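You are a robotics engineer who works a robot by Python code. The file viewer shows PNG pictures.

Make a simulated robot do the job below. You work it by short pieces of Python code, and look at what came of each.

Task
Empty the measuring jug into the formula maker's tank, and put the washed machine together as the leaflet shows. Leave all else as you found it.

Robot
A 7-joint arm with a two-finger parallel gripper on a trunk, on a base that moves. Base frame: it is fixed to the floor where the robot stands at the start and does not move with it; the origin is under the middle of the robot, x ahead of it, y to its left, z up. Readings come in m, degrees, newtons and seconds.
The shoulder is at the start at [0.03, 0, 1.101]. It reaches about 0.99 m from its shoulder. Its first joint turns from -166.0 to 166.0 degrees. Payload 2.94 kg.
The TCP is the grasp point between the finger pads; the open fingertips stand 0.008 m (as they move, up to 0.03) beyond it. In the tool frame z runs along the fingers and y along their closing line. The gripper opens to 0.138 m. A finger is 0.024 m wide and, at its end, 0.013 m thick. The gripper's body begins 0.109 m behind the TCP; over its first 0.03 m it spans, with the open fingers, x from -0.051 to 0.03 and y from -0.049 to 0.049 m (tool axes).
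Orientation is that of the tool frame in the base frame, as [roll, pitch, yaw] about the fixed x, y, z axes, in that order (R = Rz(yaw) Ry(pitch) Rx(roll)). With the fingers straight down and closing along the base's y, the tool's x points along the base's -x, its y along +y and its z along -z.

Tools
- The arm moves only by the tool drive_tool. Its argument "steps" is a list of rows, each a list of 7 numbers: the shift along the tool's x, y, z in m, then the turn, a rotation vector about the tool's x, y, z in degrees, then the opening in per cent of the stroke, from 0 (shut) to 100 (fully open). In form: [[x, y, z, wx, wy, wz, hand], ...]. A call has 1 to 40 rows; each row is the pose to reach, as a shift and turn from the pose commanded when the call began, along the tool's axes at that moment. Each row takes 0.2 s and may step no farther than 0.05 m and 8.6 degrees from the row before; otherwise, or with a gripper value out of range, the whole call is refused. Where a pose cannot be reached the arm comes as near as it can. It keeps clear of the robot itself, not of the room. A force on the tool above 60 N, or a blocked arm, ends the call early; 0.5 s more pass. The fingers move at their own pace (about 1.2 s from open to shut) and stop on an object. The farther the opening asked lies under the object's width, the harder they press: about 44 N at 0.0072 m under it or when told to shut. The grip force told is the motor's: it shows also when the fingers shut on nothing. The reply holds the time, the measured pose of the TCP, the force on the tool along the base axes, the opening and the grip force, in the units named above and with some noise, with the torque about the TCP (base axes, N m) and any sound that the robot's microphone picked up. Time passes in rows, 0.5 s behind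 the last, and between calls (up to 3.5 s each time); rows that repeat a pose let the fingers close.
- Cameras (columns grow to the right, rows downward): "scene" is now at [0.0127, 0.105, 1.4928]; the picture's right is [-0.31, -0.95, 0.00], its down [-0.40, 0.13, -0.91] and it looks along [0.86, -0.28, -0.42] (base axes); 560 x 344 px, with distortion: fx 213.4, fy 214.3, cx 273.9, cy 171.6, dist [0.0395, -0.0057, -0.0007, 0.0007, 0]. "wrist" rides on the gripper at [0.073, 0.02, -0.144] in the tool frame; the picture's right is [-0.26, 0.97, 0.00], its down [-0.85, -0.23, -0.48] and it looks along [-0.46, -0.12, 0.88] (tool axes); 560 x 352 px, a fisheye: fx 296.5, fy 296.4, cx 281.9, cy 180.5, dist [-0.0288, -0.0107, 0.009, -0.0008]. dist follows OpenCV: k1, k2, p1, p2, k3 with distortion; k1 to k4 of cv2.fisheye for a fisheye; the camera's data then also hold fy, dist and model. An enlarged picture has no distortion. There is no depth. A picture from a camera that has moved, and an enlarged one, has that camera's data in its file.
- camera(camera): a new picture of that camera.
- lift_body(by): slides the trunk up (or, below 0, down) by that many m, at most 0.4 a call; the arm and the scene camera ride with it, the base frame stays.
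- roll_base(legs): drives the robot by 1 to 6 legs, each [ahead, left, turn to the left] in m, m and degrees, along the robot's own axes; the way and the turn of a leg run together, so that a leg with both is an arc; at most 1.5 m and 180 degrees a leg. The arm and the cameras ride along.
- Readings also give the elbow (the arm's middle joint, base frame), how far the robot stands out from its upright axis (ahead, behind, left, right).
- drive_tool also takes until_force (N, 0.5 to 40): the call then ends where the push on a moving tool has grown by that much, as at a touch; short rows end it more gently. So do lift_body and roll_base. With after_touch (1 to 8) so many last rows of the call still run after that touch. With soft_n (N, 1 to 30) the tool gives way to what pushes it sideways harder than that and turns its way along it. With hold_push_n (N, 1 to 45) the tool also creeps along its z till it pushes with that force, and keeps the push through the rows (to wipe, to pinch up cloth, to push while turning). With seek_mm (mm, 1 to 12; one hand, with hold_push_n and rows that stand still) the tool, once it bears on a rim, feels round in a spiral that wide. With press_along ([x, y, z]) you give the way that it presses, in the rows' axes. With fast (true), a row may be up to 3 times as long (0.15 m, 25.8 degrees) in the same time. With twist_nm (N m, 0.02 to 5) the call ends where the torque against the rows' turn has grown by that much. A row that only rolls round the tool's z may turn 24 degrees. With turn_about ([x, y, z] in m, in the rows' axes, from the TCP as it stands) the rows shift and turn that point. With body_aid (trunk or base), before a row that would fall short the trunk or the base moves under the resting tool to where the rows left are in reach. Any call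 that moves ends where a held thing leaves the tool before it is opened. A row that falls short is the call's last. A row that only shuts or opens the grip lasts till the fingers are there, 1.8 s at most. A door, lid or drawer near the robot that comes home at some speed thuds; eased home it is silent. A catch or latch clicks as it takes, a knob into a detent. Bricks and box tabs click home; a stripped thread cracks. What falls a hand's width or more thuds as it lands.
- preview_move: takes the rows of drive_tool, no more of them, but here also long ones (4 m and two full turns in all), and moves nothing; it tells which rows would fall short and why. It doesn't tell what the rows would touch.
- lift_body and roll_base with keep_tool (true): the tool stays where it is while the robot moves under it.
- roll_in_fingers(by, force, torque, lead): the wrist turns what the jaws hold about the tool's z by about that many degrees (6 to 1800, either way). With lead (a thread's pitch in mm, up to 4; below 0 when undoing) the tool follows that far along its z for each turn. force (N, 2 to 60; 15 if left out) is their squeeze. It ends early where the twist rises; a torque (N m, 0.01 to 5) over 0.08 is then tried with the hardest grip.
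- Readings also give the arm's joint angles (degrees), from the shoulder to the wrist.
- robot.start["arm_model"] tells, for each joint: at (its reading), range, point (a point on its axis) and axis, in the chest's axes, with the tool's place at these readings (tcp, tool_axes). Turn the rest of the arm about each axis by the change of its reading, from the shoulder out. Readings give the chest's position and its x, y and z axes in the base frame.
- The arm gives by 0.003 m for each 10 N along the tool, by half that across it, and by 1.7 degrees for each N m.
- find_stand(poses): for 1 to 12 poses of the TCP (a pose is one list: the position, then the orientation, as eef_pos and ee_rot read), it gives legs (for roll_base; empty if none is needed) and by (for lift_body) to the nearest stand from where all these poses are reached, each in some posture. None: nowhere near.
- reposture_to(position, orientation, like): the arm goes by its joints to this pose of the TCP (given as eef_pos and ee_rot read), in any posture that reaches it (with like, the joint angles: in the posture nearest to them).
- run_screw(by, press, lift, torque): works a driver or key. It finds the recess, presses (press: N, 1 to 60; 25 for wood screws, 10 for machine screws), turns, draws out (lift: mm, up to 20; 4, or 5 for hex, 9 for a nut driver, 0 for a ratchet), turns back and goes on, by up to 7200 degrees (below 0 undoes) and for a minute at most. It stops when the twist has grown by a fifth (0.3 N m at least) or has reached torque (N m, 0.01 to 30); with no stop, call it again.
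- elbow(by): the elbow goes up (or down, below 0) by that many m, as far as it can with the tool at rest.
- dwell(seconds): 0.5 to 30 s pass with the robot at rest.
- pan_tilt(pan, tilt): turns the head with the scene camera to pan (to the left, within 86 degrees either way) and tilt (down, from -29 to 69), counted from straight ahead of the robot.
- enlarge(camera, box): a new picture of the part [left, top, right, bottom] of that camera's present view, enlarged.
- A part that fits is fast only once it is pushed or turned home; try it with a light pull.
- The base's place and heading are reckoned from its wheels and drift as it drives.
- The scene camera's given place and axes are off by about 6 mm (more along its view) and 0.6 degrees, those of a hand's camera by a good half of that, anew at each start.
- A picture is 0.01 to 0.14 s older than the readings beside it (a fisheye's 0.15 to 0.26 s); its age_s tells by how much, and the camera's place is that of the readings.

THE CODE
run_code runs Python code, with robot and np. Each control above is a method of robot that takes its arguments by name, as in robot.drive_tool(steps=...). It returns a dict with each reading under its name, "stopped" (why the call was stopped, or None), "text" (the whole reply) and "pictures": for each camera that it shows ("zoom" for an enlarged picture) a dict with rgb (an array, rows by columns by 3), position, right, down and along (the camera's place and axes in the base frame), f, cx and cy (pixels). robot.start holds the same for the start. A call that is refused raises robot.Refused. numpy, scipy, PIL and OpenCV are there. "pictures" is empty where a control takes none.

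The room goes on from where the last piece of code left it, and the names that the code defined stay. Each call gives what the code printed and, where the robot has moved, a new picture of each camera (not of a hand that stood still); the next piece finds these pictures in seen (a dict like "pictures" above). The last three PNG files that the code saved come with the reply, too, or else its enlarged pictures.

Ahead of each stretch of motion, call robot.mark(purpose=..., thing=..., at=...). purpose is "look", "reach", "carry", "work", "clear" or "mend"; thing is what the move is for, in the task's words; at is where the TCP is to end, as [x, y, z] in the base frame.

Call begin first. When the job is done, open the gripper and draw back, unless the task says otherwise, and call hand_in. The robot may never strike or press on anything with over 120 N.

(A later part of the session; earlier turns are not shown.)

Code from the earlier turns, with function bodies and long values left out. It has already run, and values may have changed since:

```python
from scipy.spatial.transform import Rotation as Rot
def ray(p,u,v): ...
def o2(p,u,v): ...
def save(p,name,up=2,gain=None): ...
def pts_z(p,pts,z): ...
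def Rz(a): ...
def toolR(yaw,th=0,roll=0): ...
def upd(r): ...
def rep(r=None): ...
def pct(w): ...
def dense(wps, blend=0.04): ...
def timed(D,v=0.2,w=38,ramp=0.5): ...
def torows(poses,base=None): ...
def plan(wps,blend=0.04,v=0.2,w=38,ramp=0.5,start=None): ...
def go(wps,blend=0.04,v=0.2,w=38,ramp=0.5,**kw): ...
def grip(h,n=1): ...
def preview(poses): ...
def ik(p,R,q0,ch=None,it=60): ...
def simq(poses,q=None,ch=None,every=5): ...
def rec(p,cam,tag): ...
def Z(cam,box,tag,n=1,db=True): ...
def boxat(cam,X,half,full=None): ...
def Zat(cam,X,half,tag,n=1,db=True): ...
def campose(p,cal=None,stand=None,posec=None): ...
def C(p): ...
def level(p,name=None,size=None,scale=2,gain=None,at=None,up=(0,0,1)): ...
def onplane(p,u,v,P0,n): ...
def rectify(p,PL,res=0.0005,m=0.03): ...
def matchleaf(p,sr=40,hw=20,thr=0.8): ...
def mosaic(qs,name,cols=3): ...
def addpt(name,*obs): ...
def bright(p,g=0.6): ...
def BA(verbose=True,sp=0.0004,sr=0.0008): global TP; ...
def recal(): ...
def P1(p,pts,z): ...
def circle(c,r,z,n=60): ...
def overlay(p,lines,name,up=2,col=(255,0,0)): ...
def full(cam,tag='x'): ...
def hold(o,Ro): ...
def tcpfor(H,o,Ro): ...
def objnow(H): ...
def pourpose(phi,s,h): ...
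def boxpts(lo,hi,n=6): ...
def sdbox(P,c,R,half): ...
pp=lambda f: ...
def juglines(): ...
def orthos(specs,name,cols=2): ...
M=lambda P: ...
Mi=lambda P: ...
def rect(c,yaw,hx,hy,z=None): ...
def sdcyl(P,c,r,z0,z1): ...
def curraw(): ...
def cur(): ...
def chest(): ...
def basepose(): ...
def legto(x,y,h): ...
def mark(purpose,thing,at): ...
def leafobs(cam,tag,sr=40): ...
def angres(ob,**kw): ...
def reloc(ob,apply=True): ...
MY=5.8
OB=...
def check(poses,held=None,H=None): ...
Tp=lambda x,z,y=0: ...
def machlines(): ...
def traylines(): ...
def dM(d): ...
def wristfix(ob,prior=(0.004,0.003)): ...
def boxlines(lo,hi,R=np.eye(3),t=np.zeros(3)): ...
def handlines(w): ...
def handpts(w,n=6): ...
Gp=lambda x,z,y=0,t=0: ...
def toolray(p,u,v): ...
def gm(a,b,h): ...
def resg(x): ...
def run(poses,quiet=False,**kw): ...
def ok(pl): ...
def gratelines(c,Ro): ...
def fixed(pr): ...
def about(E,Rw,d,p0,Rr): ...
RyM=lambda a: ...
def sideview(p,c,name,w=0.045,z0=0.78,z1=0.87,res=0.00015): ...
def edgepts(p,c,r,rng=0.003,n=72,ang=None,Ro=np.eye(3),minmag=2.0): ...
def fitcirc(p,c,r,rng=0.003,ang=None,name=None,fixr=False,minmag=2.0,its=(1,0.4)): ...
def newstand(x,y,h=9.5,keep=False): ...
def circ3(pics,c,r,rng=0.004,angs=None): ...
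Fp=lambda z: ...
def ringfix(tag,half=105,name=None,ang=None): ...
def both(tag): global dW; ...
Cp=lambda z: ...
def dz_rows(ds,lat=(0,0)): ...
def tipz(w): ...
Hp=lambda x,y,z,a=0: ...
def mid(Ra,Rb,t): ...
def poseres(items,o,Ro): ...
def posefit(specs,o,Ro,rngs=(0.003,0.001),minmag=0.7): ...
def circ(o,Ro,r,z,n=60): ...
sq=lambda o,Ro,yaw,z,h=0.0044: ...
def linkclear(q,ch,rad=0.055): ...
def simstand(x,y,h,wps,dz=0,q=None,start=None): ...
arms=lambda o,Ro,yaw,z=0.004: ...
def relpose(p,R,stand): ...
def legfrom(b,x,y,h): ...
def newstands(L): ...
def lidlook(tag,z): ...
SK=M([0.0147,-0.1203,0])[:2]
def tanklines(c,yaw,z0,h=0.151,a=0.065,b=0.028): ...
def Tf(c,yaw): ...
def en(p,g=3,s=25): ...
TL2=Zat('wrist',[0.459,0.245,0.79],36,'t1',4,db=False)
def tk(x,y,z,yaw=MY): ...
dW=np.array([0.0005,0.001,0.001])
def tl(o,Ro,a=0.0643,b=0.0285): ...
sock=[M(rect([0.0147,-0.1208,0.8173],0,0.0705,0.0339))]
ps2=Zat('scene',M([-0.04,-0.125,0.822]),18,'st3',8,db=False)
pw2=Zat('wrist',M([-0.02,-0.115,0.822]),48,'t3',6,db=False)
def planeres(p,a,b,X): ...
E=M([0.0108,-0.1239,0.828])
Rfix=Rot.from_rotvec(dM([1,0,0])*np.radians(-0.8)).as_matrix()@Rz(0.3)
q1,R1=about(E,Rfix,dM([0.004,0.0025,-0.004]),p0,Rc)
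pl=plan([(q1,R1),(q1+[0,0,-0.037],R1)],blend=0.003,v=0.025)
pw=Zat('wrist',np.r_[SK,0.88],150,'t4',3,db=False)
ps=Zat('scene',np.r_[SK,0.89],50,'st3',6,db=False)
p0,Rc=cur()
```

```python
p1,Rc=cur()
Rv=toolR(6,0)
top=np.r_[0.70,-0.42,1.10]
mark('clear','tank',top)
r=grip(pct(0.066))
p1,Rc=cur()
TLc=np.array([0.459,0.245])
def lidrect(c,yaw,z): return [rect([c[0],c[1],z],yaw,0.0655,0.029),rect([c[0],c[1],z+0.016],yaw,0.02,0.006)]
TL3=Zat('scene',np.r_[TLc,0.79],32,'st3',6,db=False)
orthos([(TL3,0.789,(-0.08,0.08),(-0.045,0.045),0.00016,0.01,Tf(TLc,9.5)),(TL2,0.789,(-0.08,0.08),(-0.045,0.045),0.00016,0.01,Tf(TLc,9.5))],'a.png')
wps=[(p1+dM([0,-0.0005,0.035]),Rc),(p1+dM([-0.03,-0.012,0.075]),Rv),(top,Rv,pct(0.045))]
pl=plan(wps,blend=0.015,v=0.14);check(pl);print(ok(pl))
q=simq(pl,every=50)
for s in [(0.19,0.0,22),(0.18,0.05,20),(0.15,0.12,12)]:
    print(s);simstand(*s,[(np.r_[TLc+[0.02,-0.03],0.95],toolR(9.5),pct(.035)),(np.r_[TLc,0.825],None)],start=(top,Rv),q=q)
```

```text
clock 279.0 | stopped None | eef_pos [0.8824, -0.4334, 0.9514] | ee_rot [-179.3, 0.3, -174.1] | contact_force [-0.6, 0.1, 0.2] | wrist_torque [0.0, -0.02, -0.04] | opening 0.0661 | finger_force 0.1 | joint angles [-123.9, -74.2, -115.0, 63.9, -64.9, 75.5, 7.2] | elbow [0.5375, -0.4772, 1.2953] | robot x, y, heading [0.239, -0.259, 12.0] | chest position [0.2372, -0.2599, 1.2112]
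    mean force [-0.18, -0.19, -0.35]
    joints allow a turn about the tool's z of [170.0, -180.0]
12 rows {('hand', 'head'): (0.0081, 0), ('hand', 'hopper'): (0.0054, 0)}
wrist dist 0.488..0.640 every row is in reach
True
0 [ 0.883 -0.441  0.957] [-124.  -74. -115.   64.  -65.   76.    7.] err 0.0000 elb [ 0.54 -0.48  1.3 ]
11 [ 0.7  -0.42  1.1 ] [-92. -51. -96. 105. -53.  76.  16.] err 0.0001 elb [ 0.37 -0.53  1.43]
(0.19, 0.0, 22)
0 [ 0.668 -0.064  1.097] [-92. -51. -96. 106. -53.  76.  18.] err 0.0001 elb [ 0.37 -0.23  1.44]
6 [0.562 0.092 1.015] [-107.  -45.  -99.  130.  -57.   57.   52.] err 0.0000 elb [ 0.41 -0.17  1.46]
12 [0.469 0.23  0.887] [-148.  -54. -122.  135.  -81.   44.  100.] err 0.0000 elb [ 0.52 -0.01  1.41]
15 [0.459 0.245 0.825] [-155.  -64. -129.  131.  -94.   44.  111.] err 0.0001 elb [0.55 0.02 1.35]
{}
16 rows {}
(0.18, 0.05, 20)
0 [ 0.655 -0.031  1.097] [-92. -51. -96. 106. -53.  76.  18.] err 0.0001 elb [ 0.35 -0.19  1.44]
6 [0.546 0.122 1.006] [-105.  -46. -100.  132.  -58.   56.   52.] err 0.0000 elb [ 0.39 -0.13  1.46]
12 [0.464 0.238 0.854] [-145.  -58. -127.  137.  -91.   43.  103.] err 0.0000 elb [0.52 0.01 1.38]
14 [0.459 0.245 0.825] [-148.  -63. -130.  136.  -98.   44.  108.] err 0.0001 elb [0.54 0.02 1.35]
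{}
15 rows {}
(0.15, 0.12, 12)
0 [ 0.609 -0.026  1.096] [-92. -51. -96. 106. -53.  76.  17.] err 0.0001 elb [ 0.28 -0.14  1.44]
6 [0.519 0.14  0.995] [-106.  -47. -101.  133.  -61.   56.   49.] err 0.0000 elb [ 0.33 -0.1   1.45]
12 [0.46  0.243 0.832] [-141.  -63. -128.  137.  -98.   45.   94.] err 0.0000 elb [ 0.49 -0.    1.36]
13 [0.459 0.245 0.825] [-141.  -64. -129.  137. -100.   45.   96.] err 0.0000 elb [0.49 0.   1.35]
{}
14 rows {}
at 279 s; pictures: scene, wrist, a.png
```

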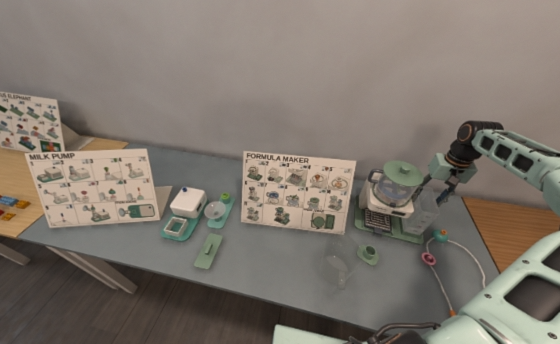

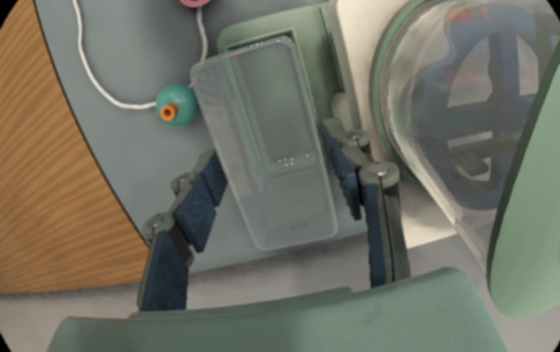

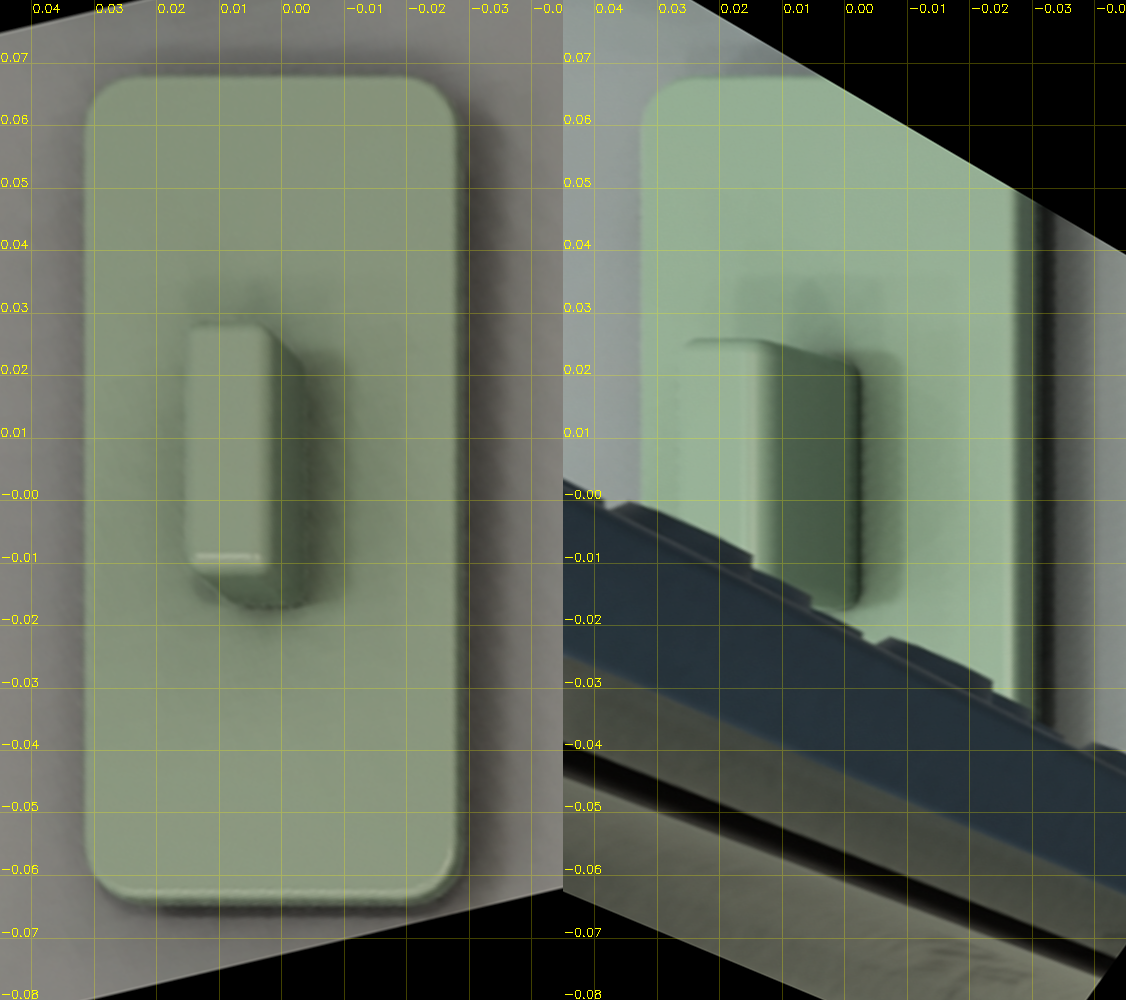

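```python
TLc=TLc+(Rz(9.5)@[0.0018,0.001,0])[:2]
pl2=[(p+[0,0,0.009],R,h) for p,R,h in pl]
r=run(pl2)
os_=leafobs('scene','st5');wristfix(os_)
TS=Zat('scene',np.r_[SK,0.90],42,'st5',8,db=False);overlay(en(TS,2),tl(M([0.0148,-0.121,0.7955]),Rz(MY))[1:]+sock,'b.png')
TS2=Zat('scene',np.r_[SK,0.946],28,'st5',8,db=False)
orthos([(en(TS2,3),0.946,(-0.065,0.09),(-0.165,-0.08),0.00016,0.01,M)],'a.png',1)
assert not r['stopped'] and cur()[0][2]>1.09
mark('reach','tank lid',np.r_[TLc,0.826])
r=newstand(0.180,0.035,19.5)
reloc(leafobs('scene','s_tl'));print(basepose(),cur()[0])
```

```text
clock 281.6 | stopped None | eef_pos [0.7008, -0.4105, 1.0989] | ee_rot [179.8, 0.1, -174.1] | contact_force [0.6, 0.7, -0.6] | wrist_torque [0.0, -0.03, 0.01] | opening 0.0449 | finger_force 0.0 | joint angles [-92.7, -50.2, -96.9, 104.6, -51.7, 75.3, 15.8] | elbow [0.3723, -0.5158, 1.4356] | robot x, y, heading [0.2391, -0.259, 12.0] | chest position [0.2373, -0.2598, 1.2112]
    joints allow a turn about the tool's z of [180.0, -200.0]
n 77 cam [-0.2 -2.2 -0.2] [ 0.11 -0.02  0.1 ] true-minus-read at tcp mm [ 0.4 -0.4 -0.7] rms 0.32
clock 284.9 | stopped None | eef_pos [0.6622, -0.0615, 1.0982] | ee_rot [179.7, 0.0, -166.8] | contact_force [0.0, 0.4, -1.2] | wrist_torque [-0.01, -0.01, 0.02] | opening 0.0449 | finger_force 0.0 | joint angles [-93.0, -50.3, -97.0, 104.4, -51.7, 75.5, 15.7] | elbow [0.3489, -0.2051, 1.4396] | robot x, y, heading [0.1848, 0.0306, 19.4] | chest position [0.1829, 0.0312, 1.2111]
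n 79 stand [-0.0008 -0.005   0.0129] rms mm 0.34 shift at machine [-0.0007 -0.0048]
[ 0.184   0.0257 19.4129] [ 0.6614 -0.0663  1.0982]
at 285 s; pictures: scene, wrist, b.png, a.png
```

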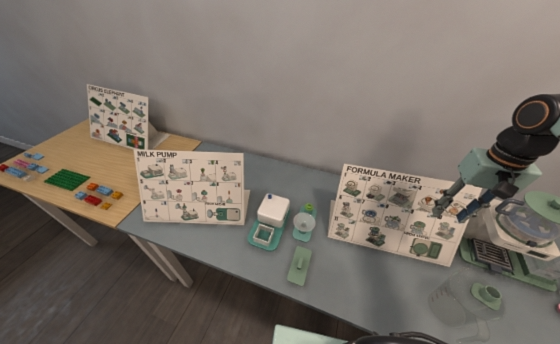

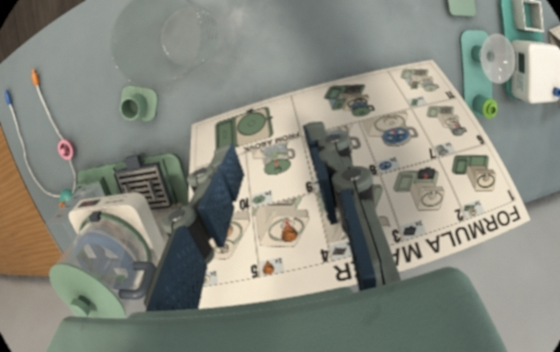

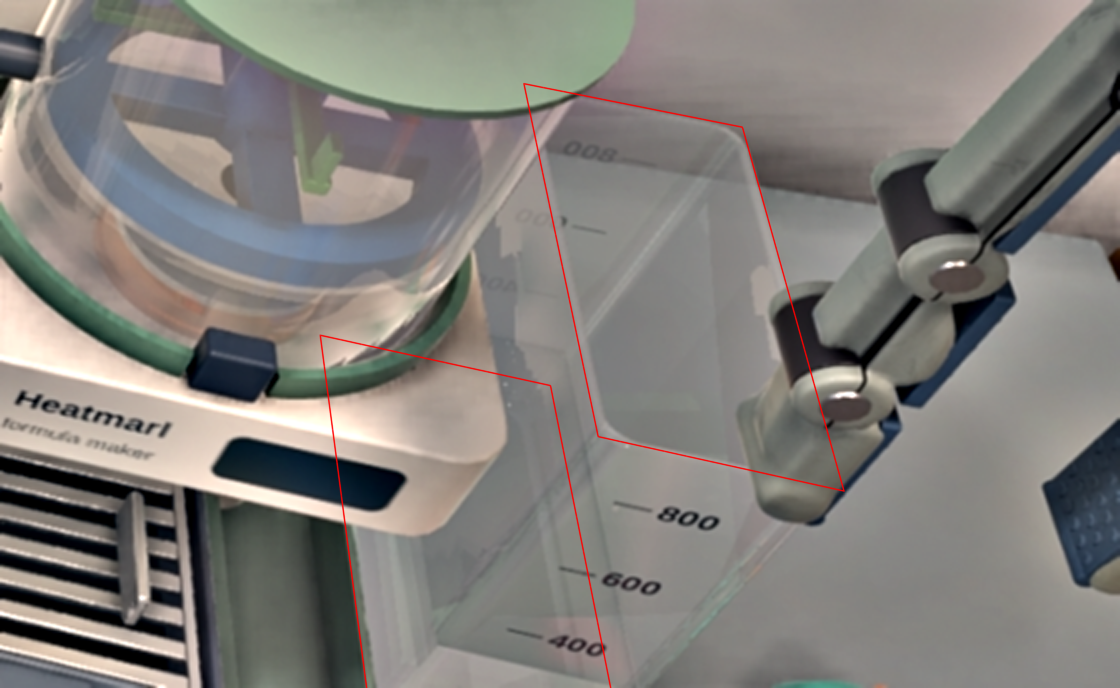

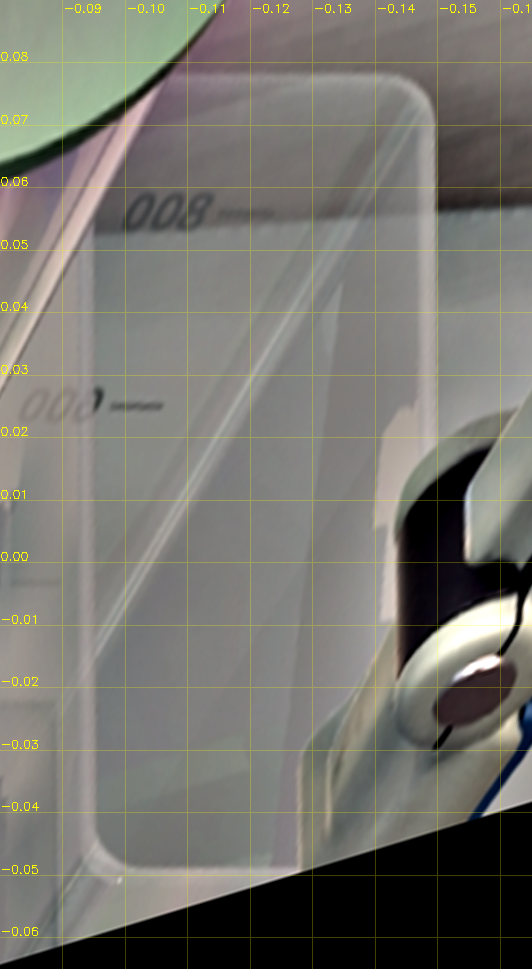

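```python
Rq=toolR(9.5)
p0,Rc=cur()
wps=[(np.r_[TLc+[0.02,-0.035],0.94],Rq,pct(0.036)),(np.r_[TLc,0.89],Rq,pct(0.034)),(np.r_[TLc,0.860],Rq,pct(0.034))]
pl=plan(wps+[(np.r_[TLc,0.824],Rq)],blend=0.05);check(pl)
if ok(pl):
    r=run(plan(wps,blend=0.05))
    try: both('l1')
    except Exception as e: print(e)
    pw=Zat('wrist',np.r_[TLc,0.79],110,'l1',3,db=False)
    orthos([(pw,0.7905,(-0.08,0.08),(-0.045,0.045),0.00016,0.01,Tf(TLc,9.5)),(en(pw,2),0.8065,(-0.08,0.08),(-0.045,0.045),0.00016,0.01,Tf(TLc,9.5))],'a.png');print(cur()[0],TLc)
```

```text
15 rows {}
wrist dist 0.323..0.484 every row is in reach
clock 288.2 | stopped None | eef_pos [0.4622, 0.2517, 0.8593] | ee_rot [-180.0, -0.3, -170.4] | contact_force [-0.7, -0.4, -0.2] | wrist_torque [-0.01, -0.02, 0.01] | opening 0.0359 | finger_force 0.0 | joint angles [-148.6, -61.2, -122.6, 134.4, -88.7, 47.5, 103.5] | elbow [0.5356, 0.002, 1.3667] | robot x, y, heading [0.1847, 0.0308, 19.4] | chest position [0.1825, 0.0317, 1.2106]
    joints allow a turn about the tool's z of [70.0, -270.0]
n 50 cam [ 0.  -0.  -0.3] [ 0.01 -0.02 -0.  ] true-minus-read at tcp mm [ 0.2  0.  -0.2] rms 0.34
[0.4614 0.2468 0.8593] [0.4606 0.2463]
at 288 s; pictures: scene, wrist, a.png
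```

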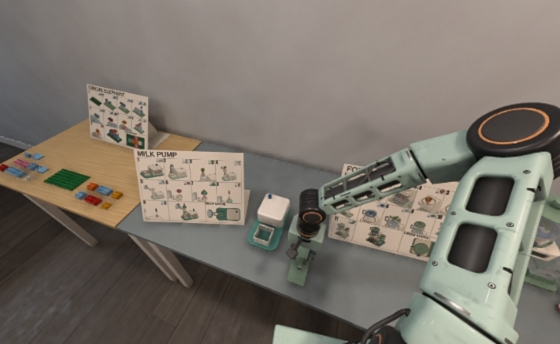

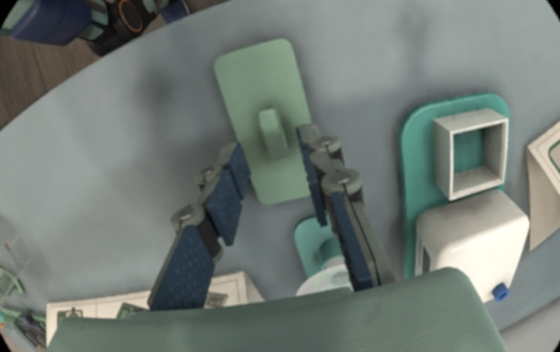

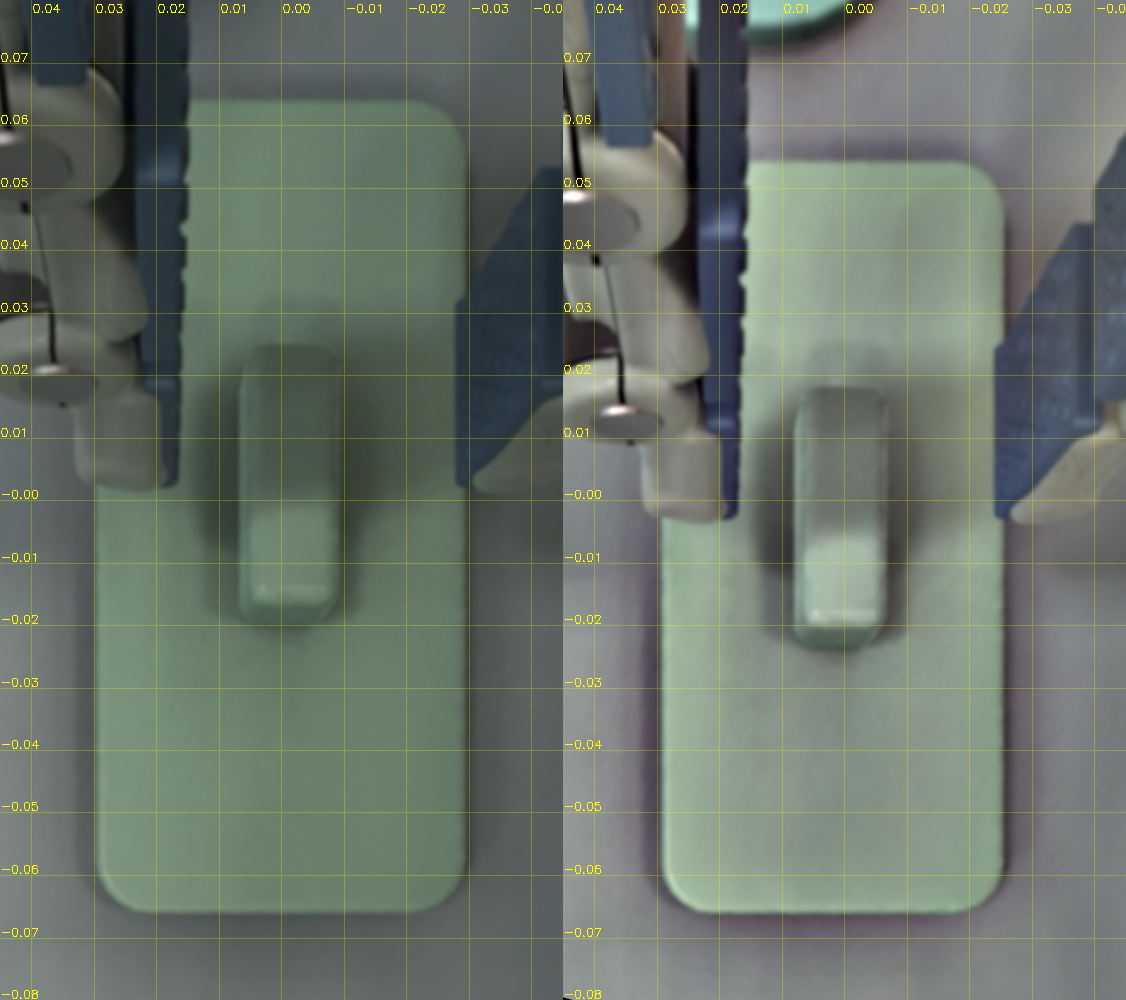

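```python
Gq=np.r_[TLc+[-0.0005,0],0.7927+tipz(0.014)];print(Gq)
mark('reach','tank lid',Gq)
r=go([(Gq-dW,Rq,pct(0.027))],v=0.07)
print(cur()[0]+dW-Gq)
if np.linalg.norm(r['contact_force'])<3: r=grip(pct(0.005))
pw=Zat('wrist',np.r_[TLc-[0.01,0],0.79],125,'l2',3,db=False);LW=pw
psx=Zat('scene',np.r_[TLc,0.79],32,'sl1',4,db=False)
orthos([(pw,0.789,(-0.08,0.08),(-0.045,0.045),0.00016,0.01,Tf(TLc,9.5)),(psx,0.79,(-0.08,0.08),(-0.045,0.045),0.00016,0.01,Tf(TLc,9.5))],'a.png');print(cur())
```

```text
[0.4601 0.2463 0.8242]
clock 289.7 | stopped None | eef_pos [0.4608, 0.2523, 0.8265] | ee_rot [179.9, 0.0, -170.4] | contact_force [-0.2, -0.3, -0.6] | wrist_torque [-0.02, -0.02, 0.03] | opening 0.0278 | finger_force 0.1 | joint angles [-150.0, -67.2, -126.0, 133.1, -96.7, 48.6, 107.9] | elbow [0.5504, 0.0042, 1.3296] | robot x, y, heading [0.1847, 0.0308, 19.4] | chest position [0.1825, 0.0318, 1.2111]
    joints allow a turn about the tool's z of [60.0, -280.0]
[-0.0002  0.0011  0.0023]
clock 290.5 | stopped None | eef_pos [0.4608, 0.2524, 0.8263] | ee_rot [179.9, 0.0, -170.4] | contact_force [0.3, 0.0, 0.2] | wrist_torque [-0.04, 0.0, -0.01] | opening 0.014 | finger_force 31.5 | joint angles [-150.0, -67.3, -126.0, 133.1, -96.8, 48.6, 107.9] | elbow [0.5477, 0.0041, 1.3334] | robot x, y, heading [0.1847, 0.0308, 19.4] | chest position [0.1825, 0.0317, 1.2111]
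    mean force [0.35, -0.26, -0.07]
    joints allow a turn about the tool's z of [60.0, -280.0]
(array([0.46  , 0.2475, 0.8263]), array([[-0.986 , -0.167 , -0.0003],
       [-0.167 ,  0.986 ,  0.0017],
       [-0.    ,  0.0017, -1.    ]]))
at 291 s; pictures: scene, wrist, a.png
```

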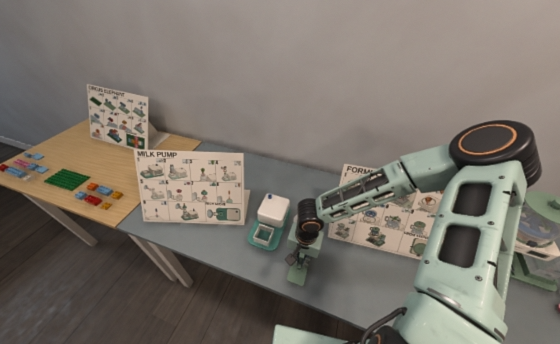

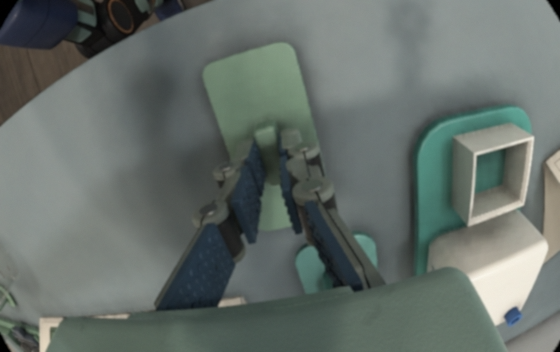

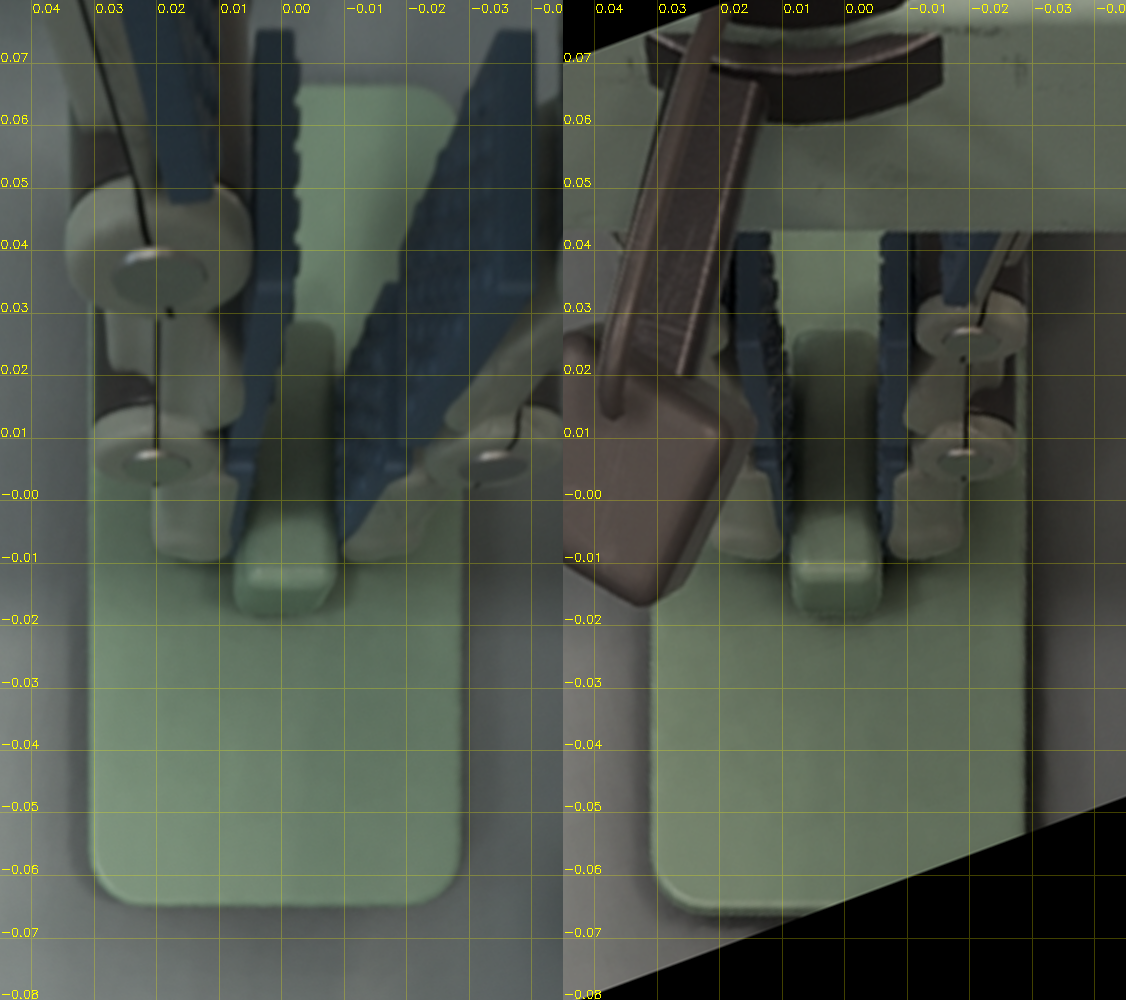

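```python
Hq=hold(np.r_[TLc,0.789]+Rz(9.5)@[0.0006,0.0012,0],Rz(9.55))
qpts=boxpts([-0.0655,-0.03,-0.009],[0.0655,0.03,0],6)
TR=M([0.0137,-0.1210,0.946])
OB['tank']=lambda P:sdbox(P,TR-[0,0,0.075],Rz(MY),[0.0643,0.0285,0.075])
ST2=np.array([0.236,-0.275,11.0])
pe,Re=tcpfor(Hq,[0.69,-0.41,1.005],Rz(MY))
pt,Rt_=relpose(pe,Re,ST2)
p0,Rc=cur()
pl=plan([(p0+[0,0,0.07],Rc,0),(pt,Rt_,0)],blend=0.05)
check(pl,qpts,Hq);check([(pt+(pe-pt)*t,mid(Rt_,Re,t),10) for t in np.linspace(0,1,20)],qpts,Hq)
if ok(pl):
    mark('carry','tank lid',TR+[0,0,0.04])
    r=run(pl)
    if not r['stopped'] and np.linalg.norm(cur()[0]-pt)<0.01:
        r=newstand(ST2[0],ST2[1]-0.006,ST2[2]-0.2)
        reloc(leafobs('scene','s_l3'));print(basepose(),objnow(Hq)[0])
        both('l3')
        pw=Zat('wrist',TR,75,'l3',4,db=False);overlay(en(pw,2),tl(TR-[0,0,0.1505],Rz(MY))[1:]+sock,'a.png')
        ps=Zat('scene',TR,32,'sl3',8,db=False);overlay(en(ps,2),tl(TR-[0,0,0.1505],Rz(MY))[1:],'b.png')
```

```text
14 rows {('part', 'valve'): (0.014, 3)}
20 rows {('part', 'hopper'): (0.0464, 14)}
wrist dist 0.326..0.460 every row is in reach
clock 293.8 | stopped None | eef_pos [0.6478, -0.0374, 1.0426] | ee_rot [179.7, 0.3, -166.2] | contact_force [0.5, 1.0, -0.6] | wrist_torque [0.08, 0.01, -0.01] | opening 0.014 | finger_force 31.3 | joint angles [-94.3, -54.7, -99.1, 112.0, -58.7, 70.0, 23.2] | elbow [0.3615, -0.22, 1.4173] | robot x, y, heading [0.1847, 0.0308, 19.4] | chest position [0.1826, 0.0316, 1.2116]
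    joints allow a turn about the tool's z of [180.0, -200.0]
clock 297.1 | stopped None | eef_pos [0.6726, -0.4116, 1.0427] | ee_rot [179.8, 0.3, -175.7] | contact_force [-0.2, -0.2, -0.6] | wrist_torque [0.03, 0.0, -0.02] | opening 0.014 | finger_force 31.1 | joint angles [-94.3, -54.7, -99.1, 111.9, -58.7, 70.1, 23.2] | elbow [0.3603, -0.5403, 1.4143] | robot x, y, heading [0.2264, -0.2661, 9.4] | chest position [0.2268, -0.2673, 1.2122]
n 68 stand [ 0.0015 -0.0081  0.0445] rms mm 0.33 shift at machine [ 0.0017 -0.0074]
[ 0.2281 -0.274   9.4445] [ 0.6756 -0.4191  1.0054]
n 46 cam [ 0.3 -0.7  0.2] [ 0.08  0.05 -0.09] true-minus-read at tcp mm [ 0.1 -0.6  0.1] rms 0.14
n 70 cam [-1.  -1.4 -1.1] [ 0.09 -0.1   0.04] true-minus-read at tcp mm [ 0.1 -0.3 -0.7] rms 0.34
at 297 s; pictures: scene, wrist, a.png, b.png
```

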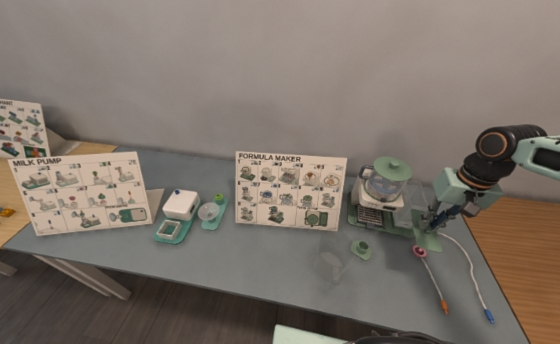

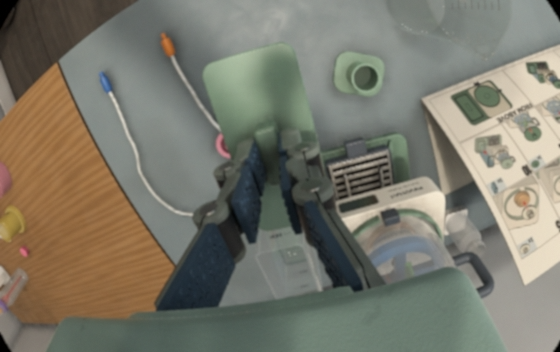

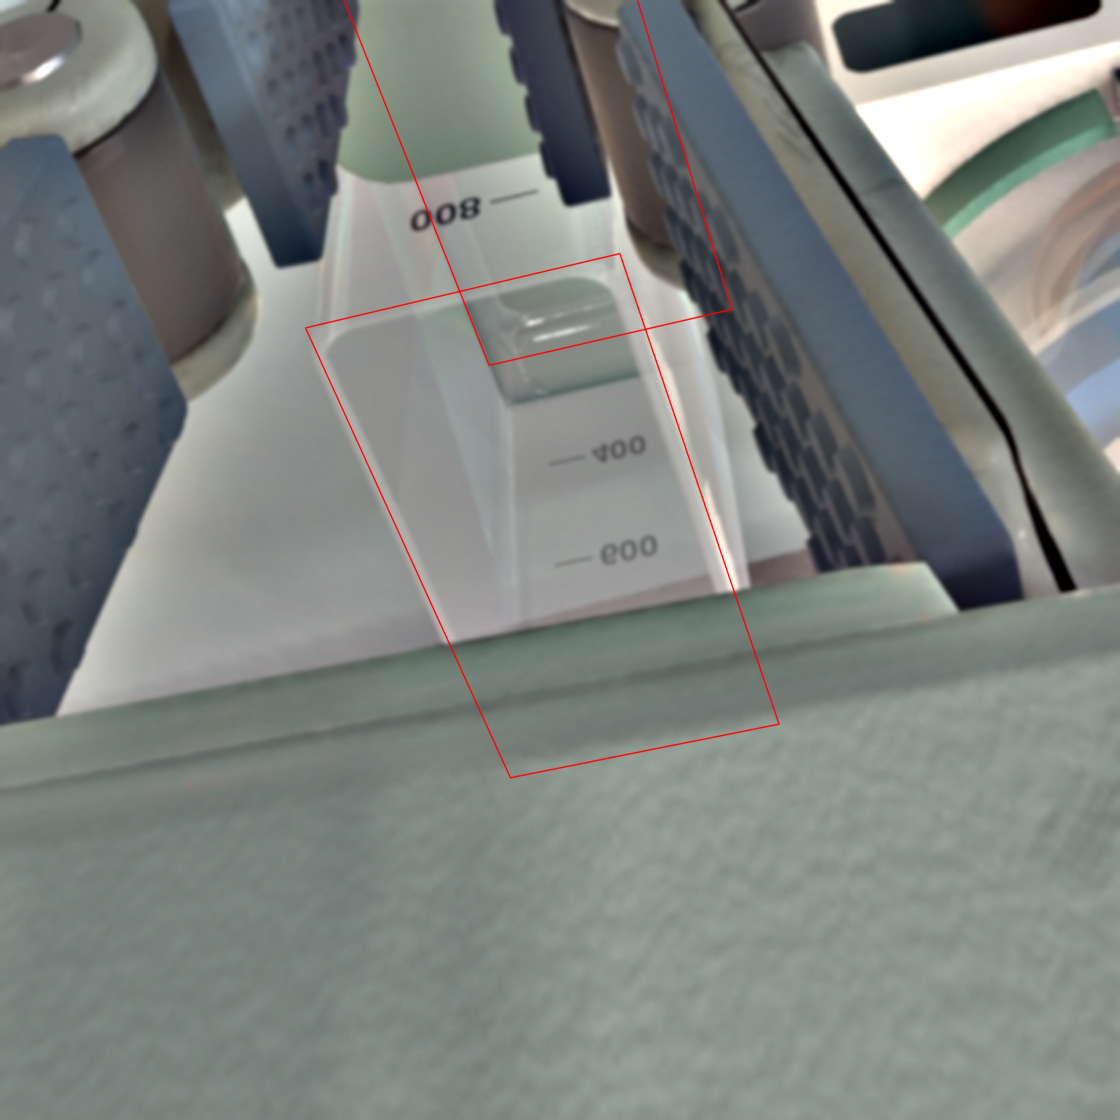

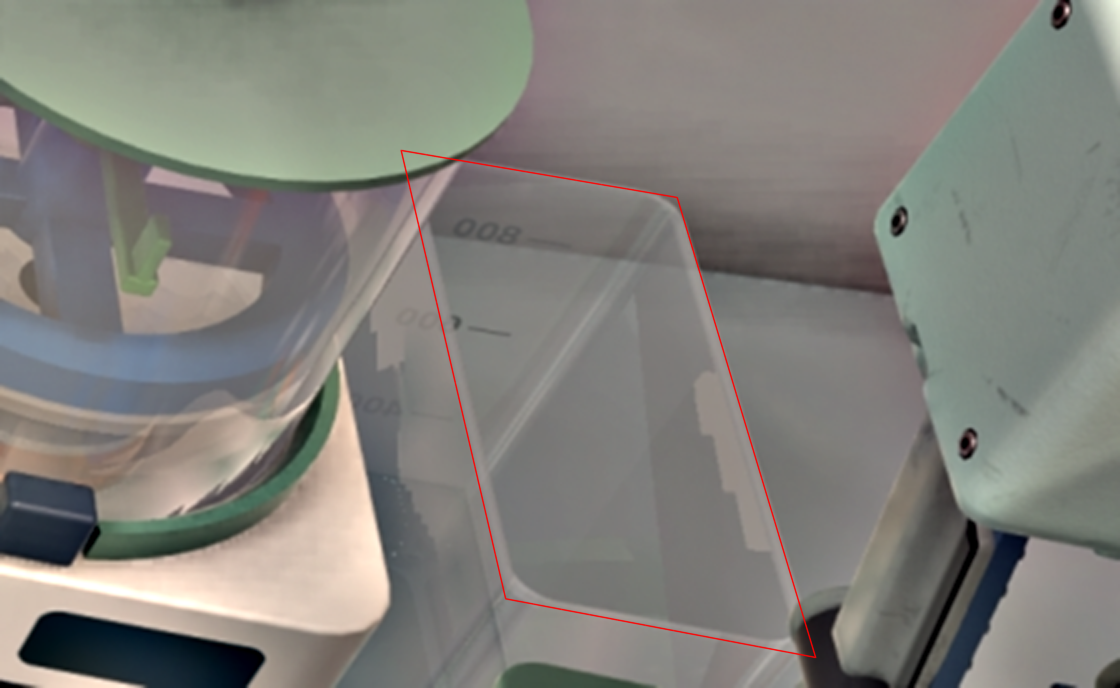

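```python
TR=M([0.0141,-0.1211,0.946])
pa,Ra=fixed(tcpfor(Hq,TR+dM([0.001,0,0.0165]),Rz(MY)))
pl=plan([(pa+dM([-0.02,0,0.022]),Ra),(pa+[0,0,0.012],Ra),(pa,Ra)],blend=0.02,v=0.14);check(pl,qpts,Hq)
if ok(pl):
    r=run(pl)
    wristfix(leafobs('scene','sl4'))
    o,Ro=objnow(Hq);print(Mi(o),Rot.from_matrix(Ro).as_euler('xyz',degrees=True))
    pw=Zat('wrist',TR+dM([-0.02,0.01,0]),135,'l4',4,db=False)
    ps=Zat('scene',TR+[0,0,0.005],30,'sl4',8,db=False)
    ql=lambda o,Ro:[o+rect([0,0,0],0,0.0655,0.0297)@Ro.T]
    overlay(pw,ql(o,Ro)+sock+[M(circle((0,0),0.0643,0.9572))],'a.png');overlay(en(ps,2),ql(o,Ro)+tl(TR-[0,0,0.1505],Rz(MY))[1:],'b.png')
    orthos([(pw,o[2],(-0.07,0.09),(-0.165,-0.08),0.00016,0.01,M),(en(ps,2),o[2],(-0.07,0.09),(-0.165,-0.08),0.00016,0.01,M)],'c.png')
```

```text
11 rows {('part', 'head'): (0.0229, 10), ('part', 'hopper'): (0.0197, 4), ('part', 'tank'): (0.0074, 10), ('hand', 'hopper'): (0.0318, 6), ('hand', 'tank'): (0.022, 10), ('hand', 'head'): (0.0428, 10)}
wrist dist 0.458..0.647 every row is in reach
clock 299.6 | stopped None | eef_pos [0.8783, -0.4294, 0.9982] | ee_rot [180.0, 0.2, -174.2] | contact_force [-0.5, -0.7, -0.6] | wrist_torque [0.0, 0.01, -0.02] | opening 0.014 | finger_force 30.9 | joint angles [-127.4, -71.9, -112.0, 60.9, -63.2, 80.6, 6.4] | elbow [0.53, -0.4745, 1.3116] | robot x, y, heading [0.2264, -0.2664, 9.4] | chest position [0.227, -0.2678, 1.2122]
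    joints allow a turn about the tool's z of [170.0, -180.0]
n 70 cam [-0.2 -0.5 -0.1] [ 0.06 -0.02 -0.02] true-minus-read at tcp mm [-0.1 -0.2 -0.2] rms 0.31
[ 0.0161 -0.1204  0.9609] [-0.0998 -0.2001  5.7816]
at 300 s; pictures: scene, wrist, a.png, b.png, c.png
```

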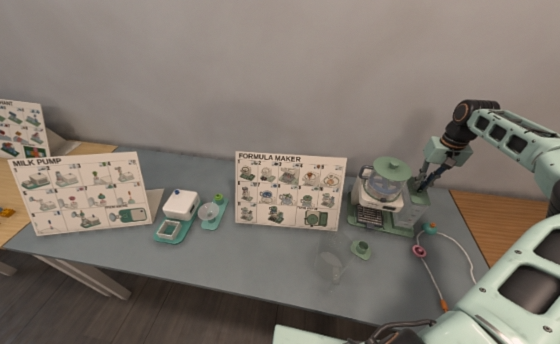

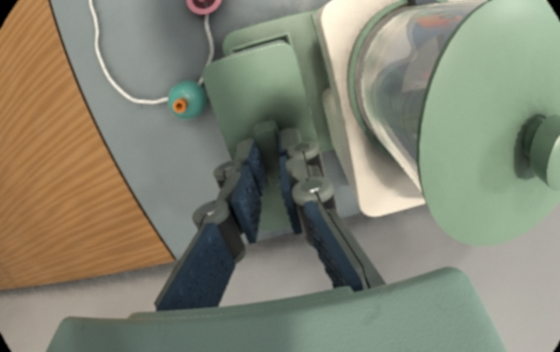

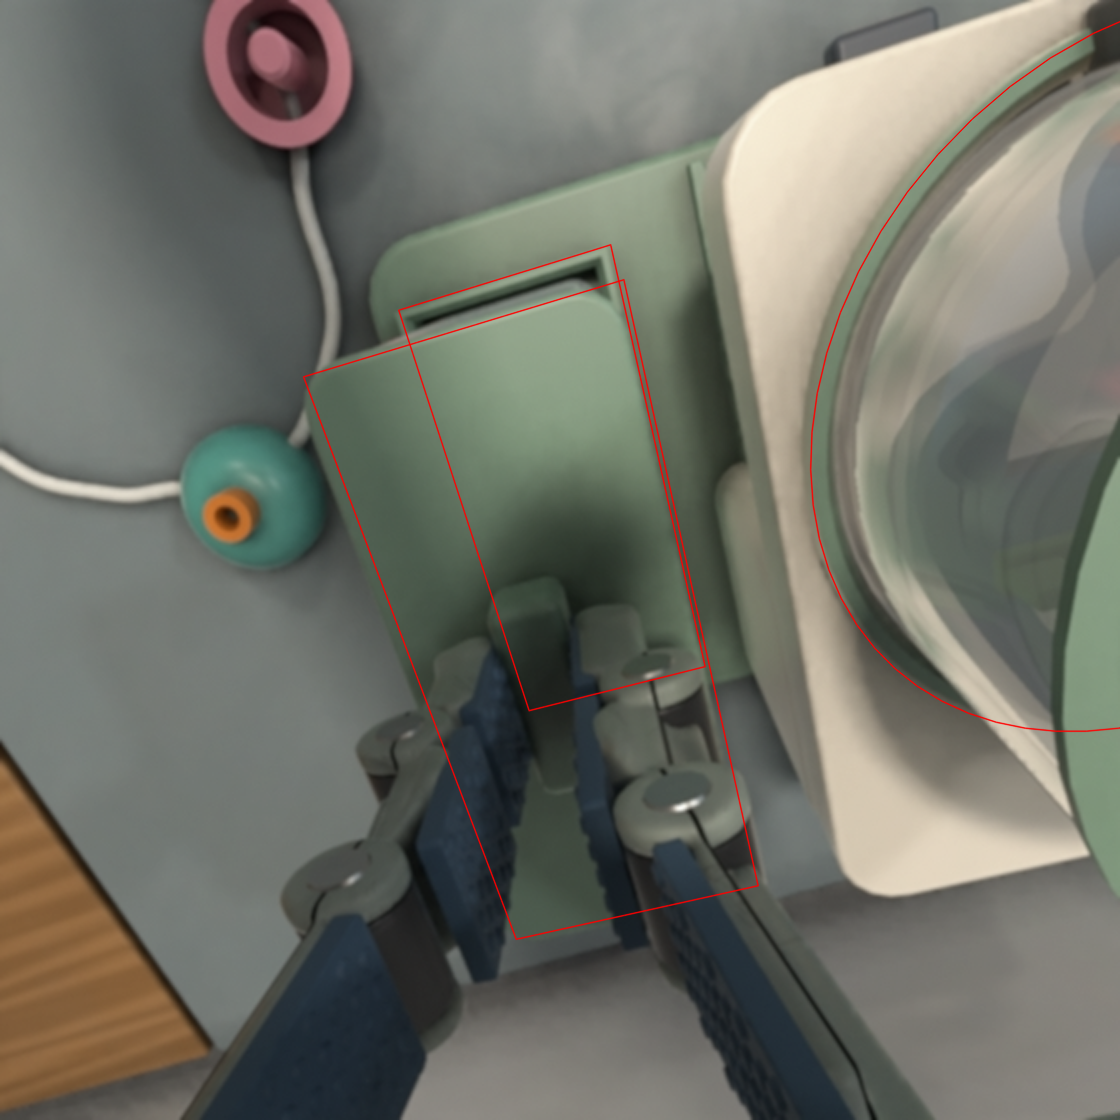

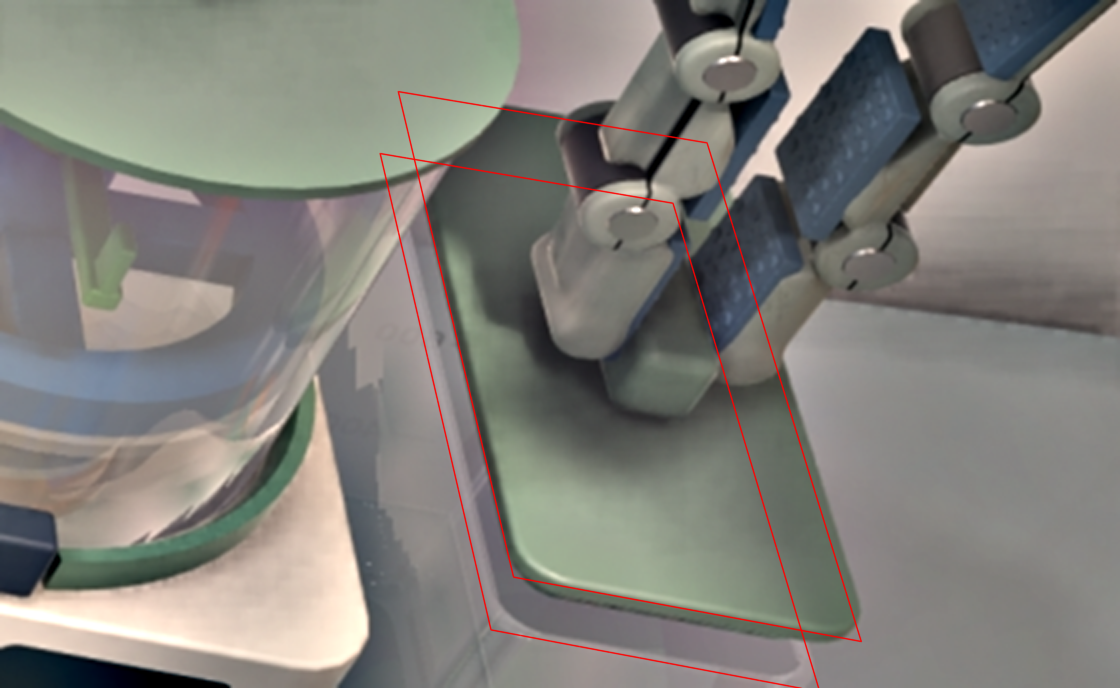

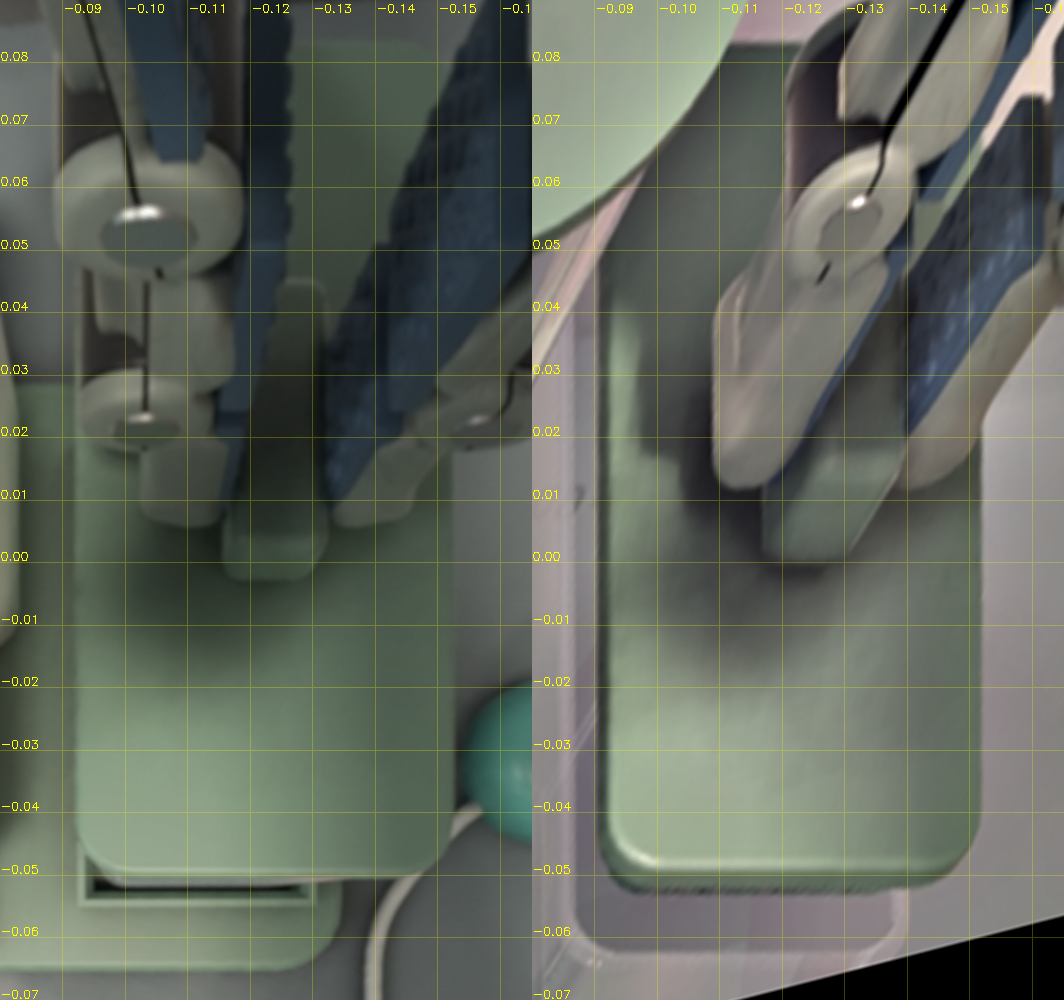

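```python
p0,Rc=cur();pQ0=p0.copy()
pl=plan([(p0+[-0.0003,0.0002,-0.022],Rc)],v=0.018)
r=run(pl,until_force=10)
print(Mi(cur()[0])-Mi(p0))
def qlook(tag,z):
    global pw,ps
    pw=Zat('wrist',TR+dM([-0.02,0.01,0]),135,tag,3,db=False)
    ps=Zat('scene',TR+[0,0,0.0],30,'sl4',8,db=False)
    overlay(en(ps,2),ql(TR+[0,0,0.003],Rz(MY)),'b.png')
    orthos([(pw,z,(-0.07,0.09),(-0.165,-0.08),0.00016,0.01,M),(en(ps,2),z,(-0.07,0.09),(-0.165,-0.08),0.00016,0.01,M)],'c.png')
qlook('l5',0.949)
```

```text
clock 301.8 | stopped stopped in row 8: the force on the tool changed by as much as was asked; the commanded pose now lies on the row's line, as far along as the tool got | eef_pos [0.8781, -0.4301, 0.9857] | ee_rot [180.0, 0.2, -174.3] | contact_force [0.6, -0.9, 2.0] | wrist_torque [-0.02, -0.04, 0.0] | opening 0.014 | finger_force 31.3 | joint angles [-127.3, -72.8, -112.5, 61.4, -63.7, 79.5, 6.7] | elbow [0.5346, -0.4762, 1.3057] | robot x, y, heading [0.2264, -0.2664, 9.4] | chest position [0.2281, -0.2677, 1.2116]
    joints allow a turn about the tool's z of [170.0, -180.0]
    heard snap
    stopped in row 8 the force on the tool changed by as much as was asked; the commanded pose now lies on the row's line, as far along as the tool got
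[-0.0003 -0.0007 -0.0125]
at 302 s; pictures: scene, wrist, b.png, c.png
```

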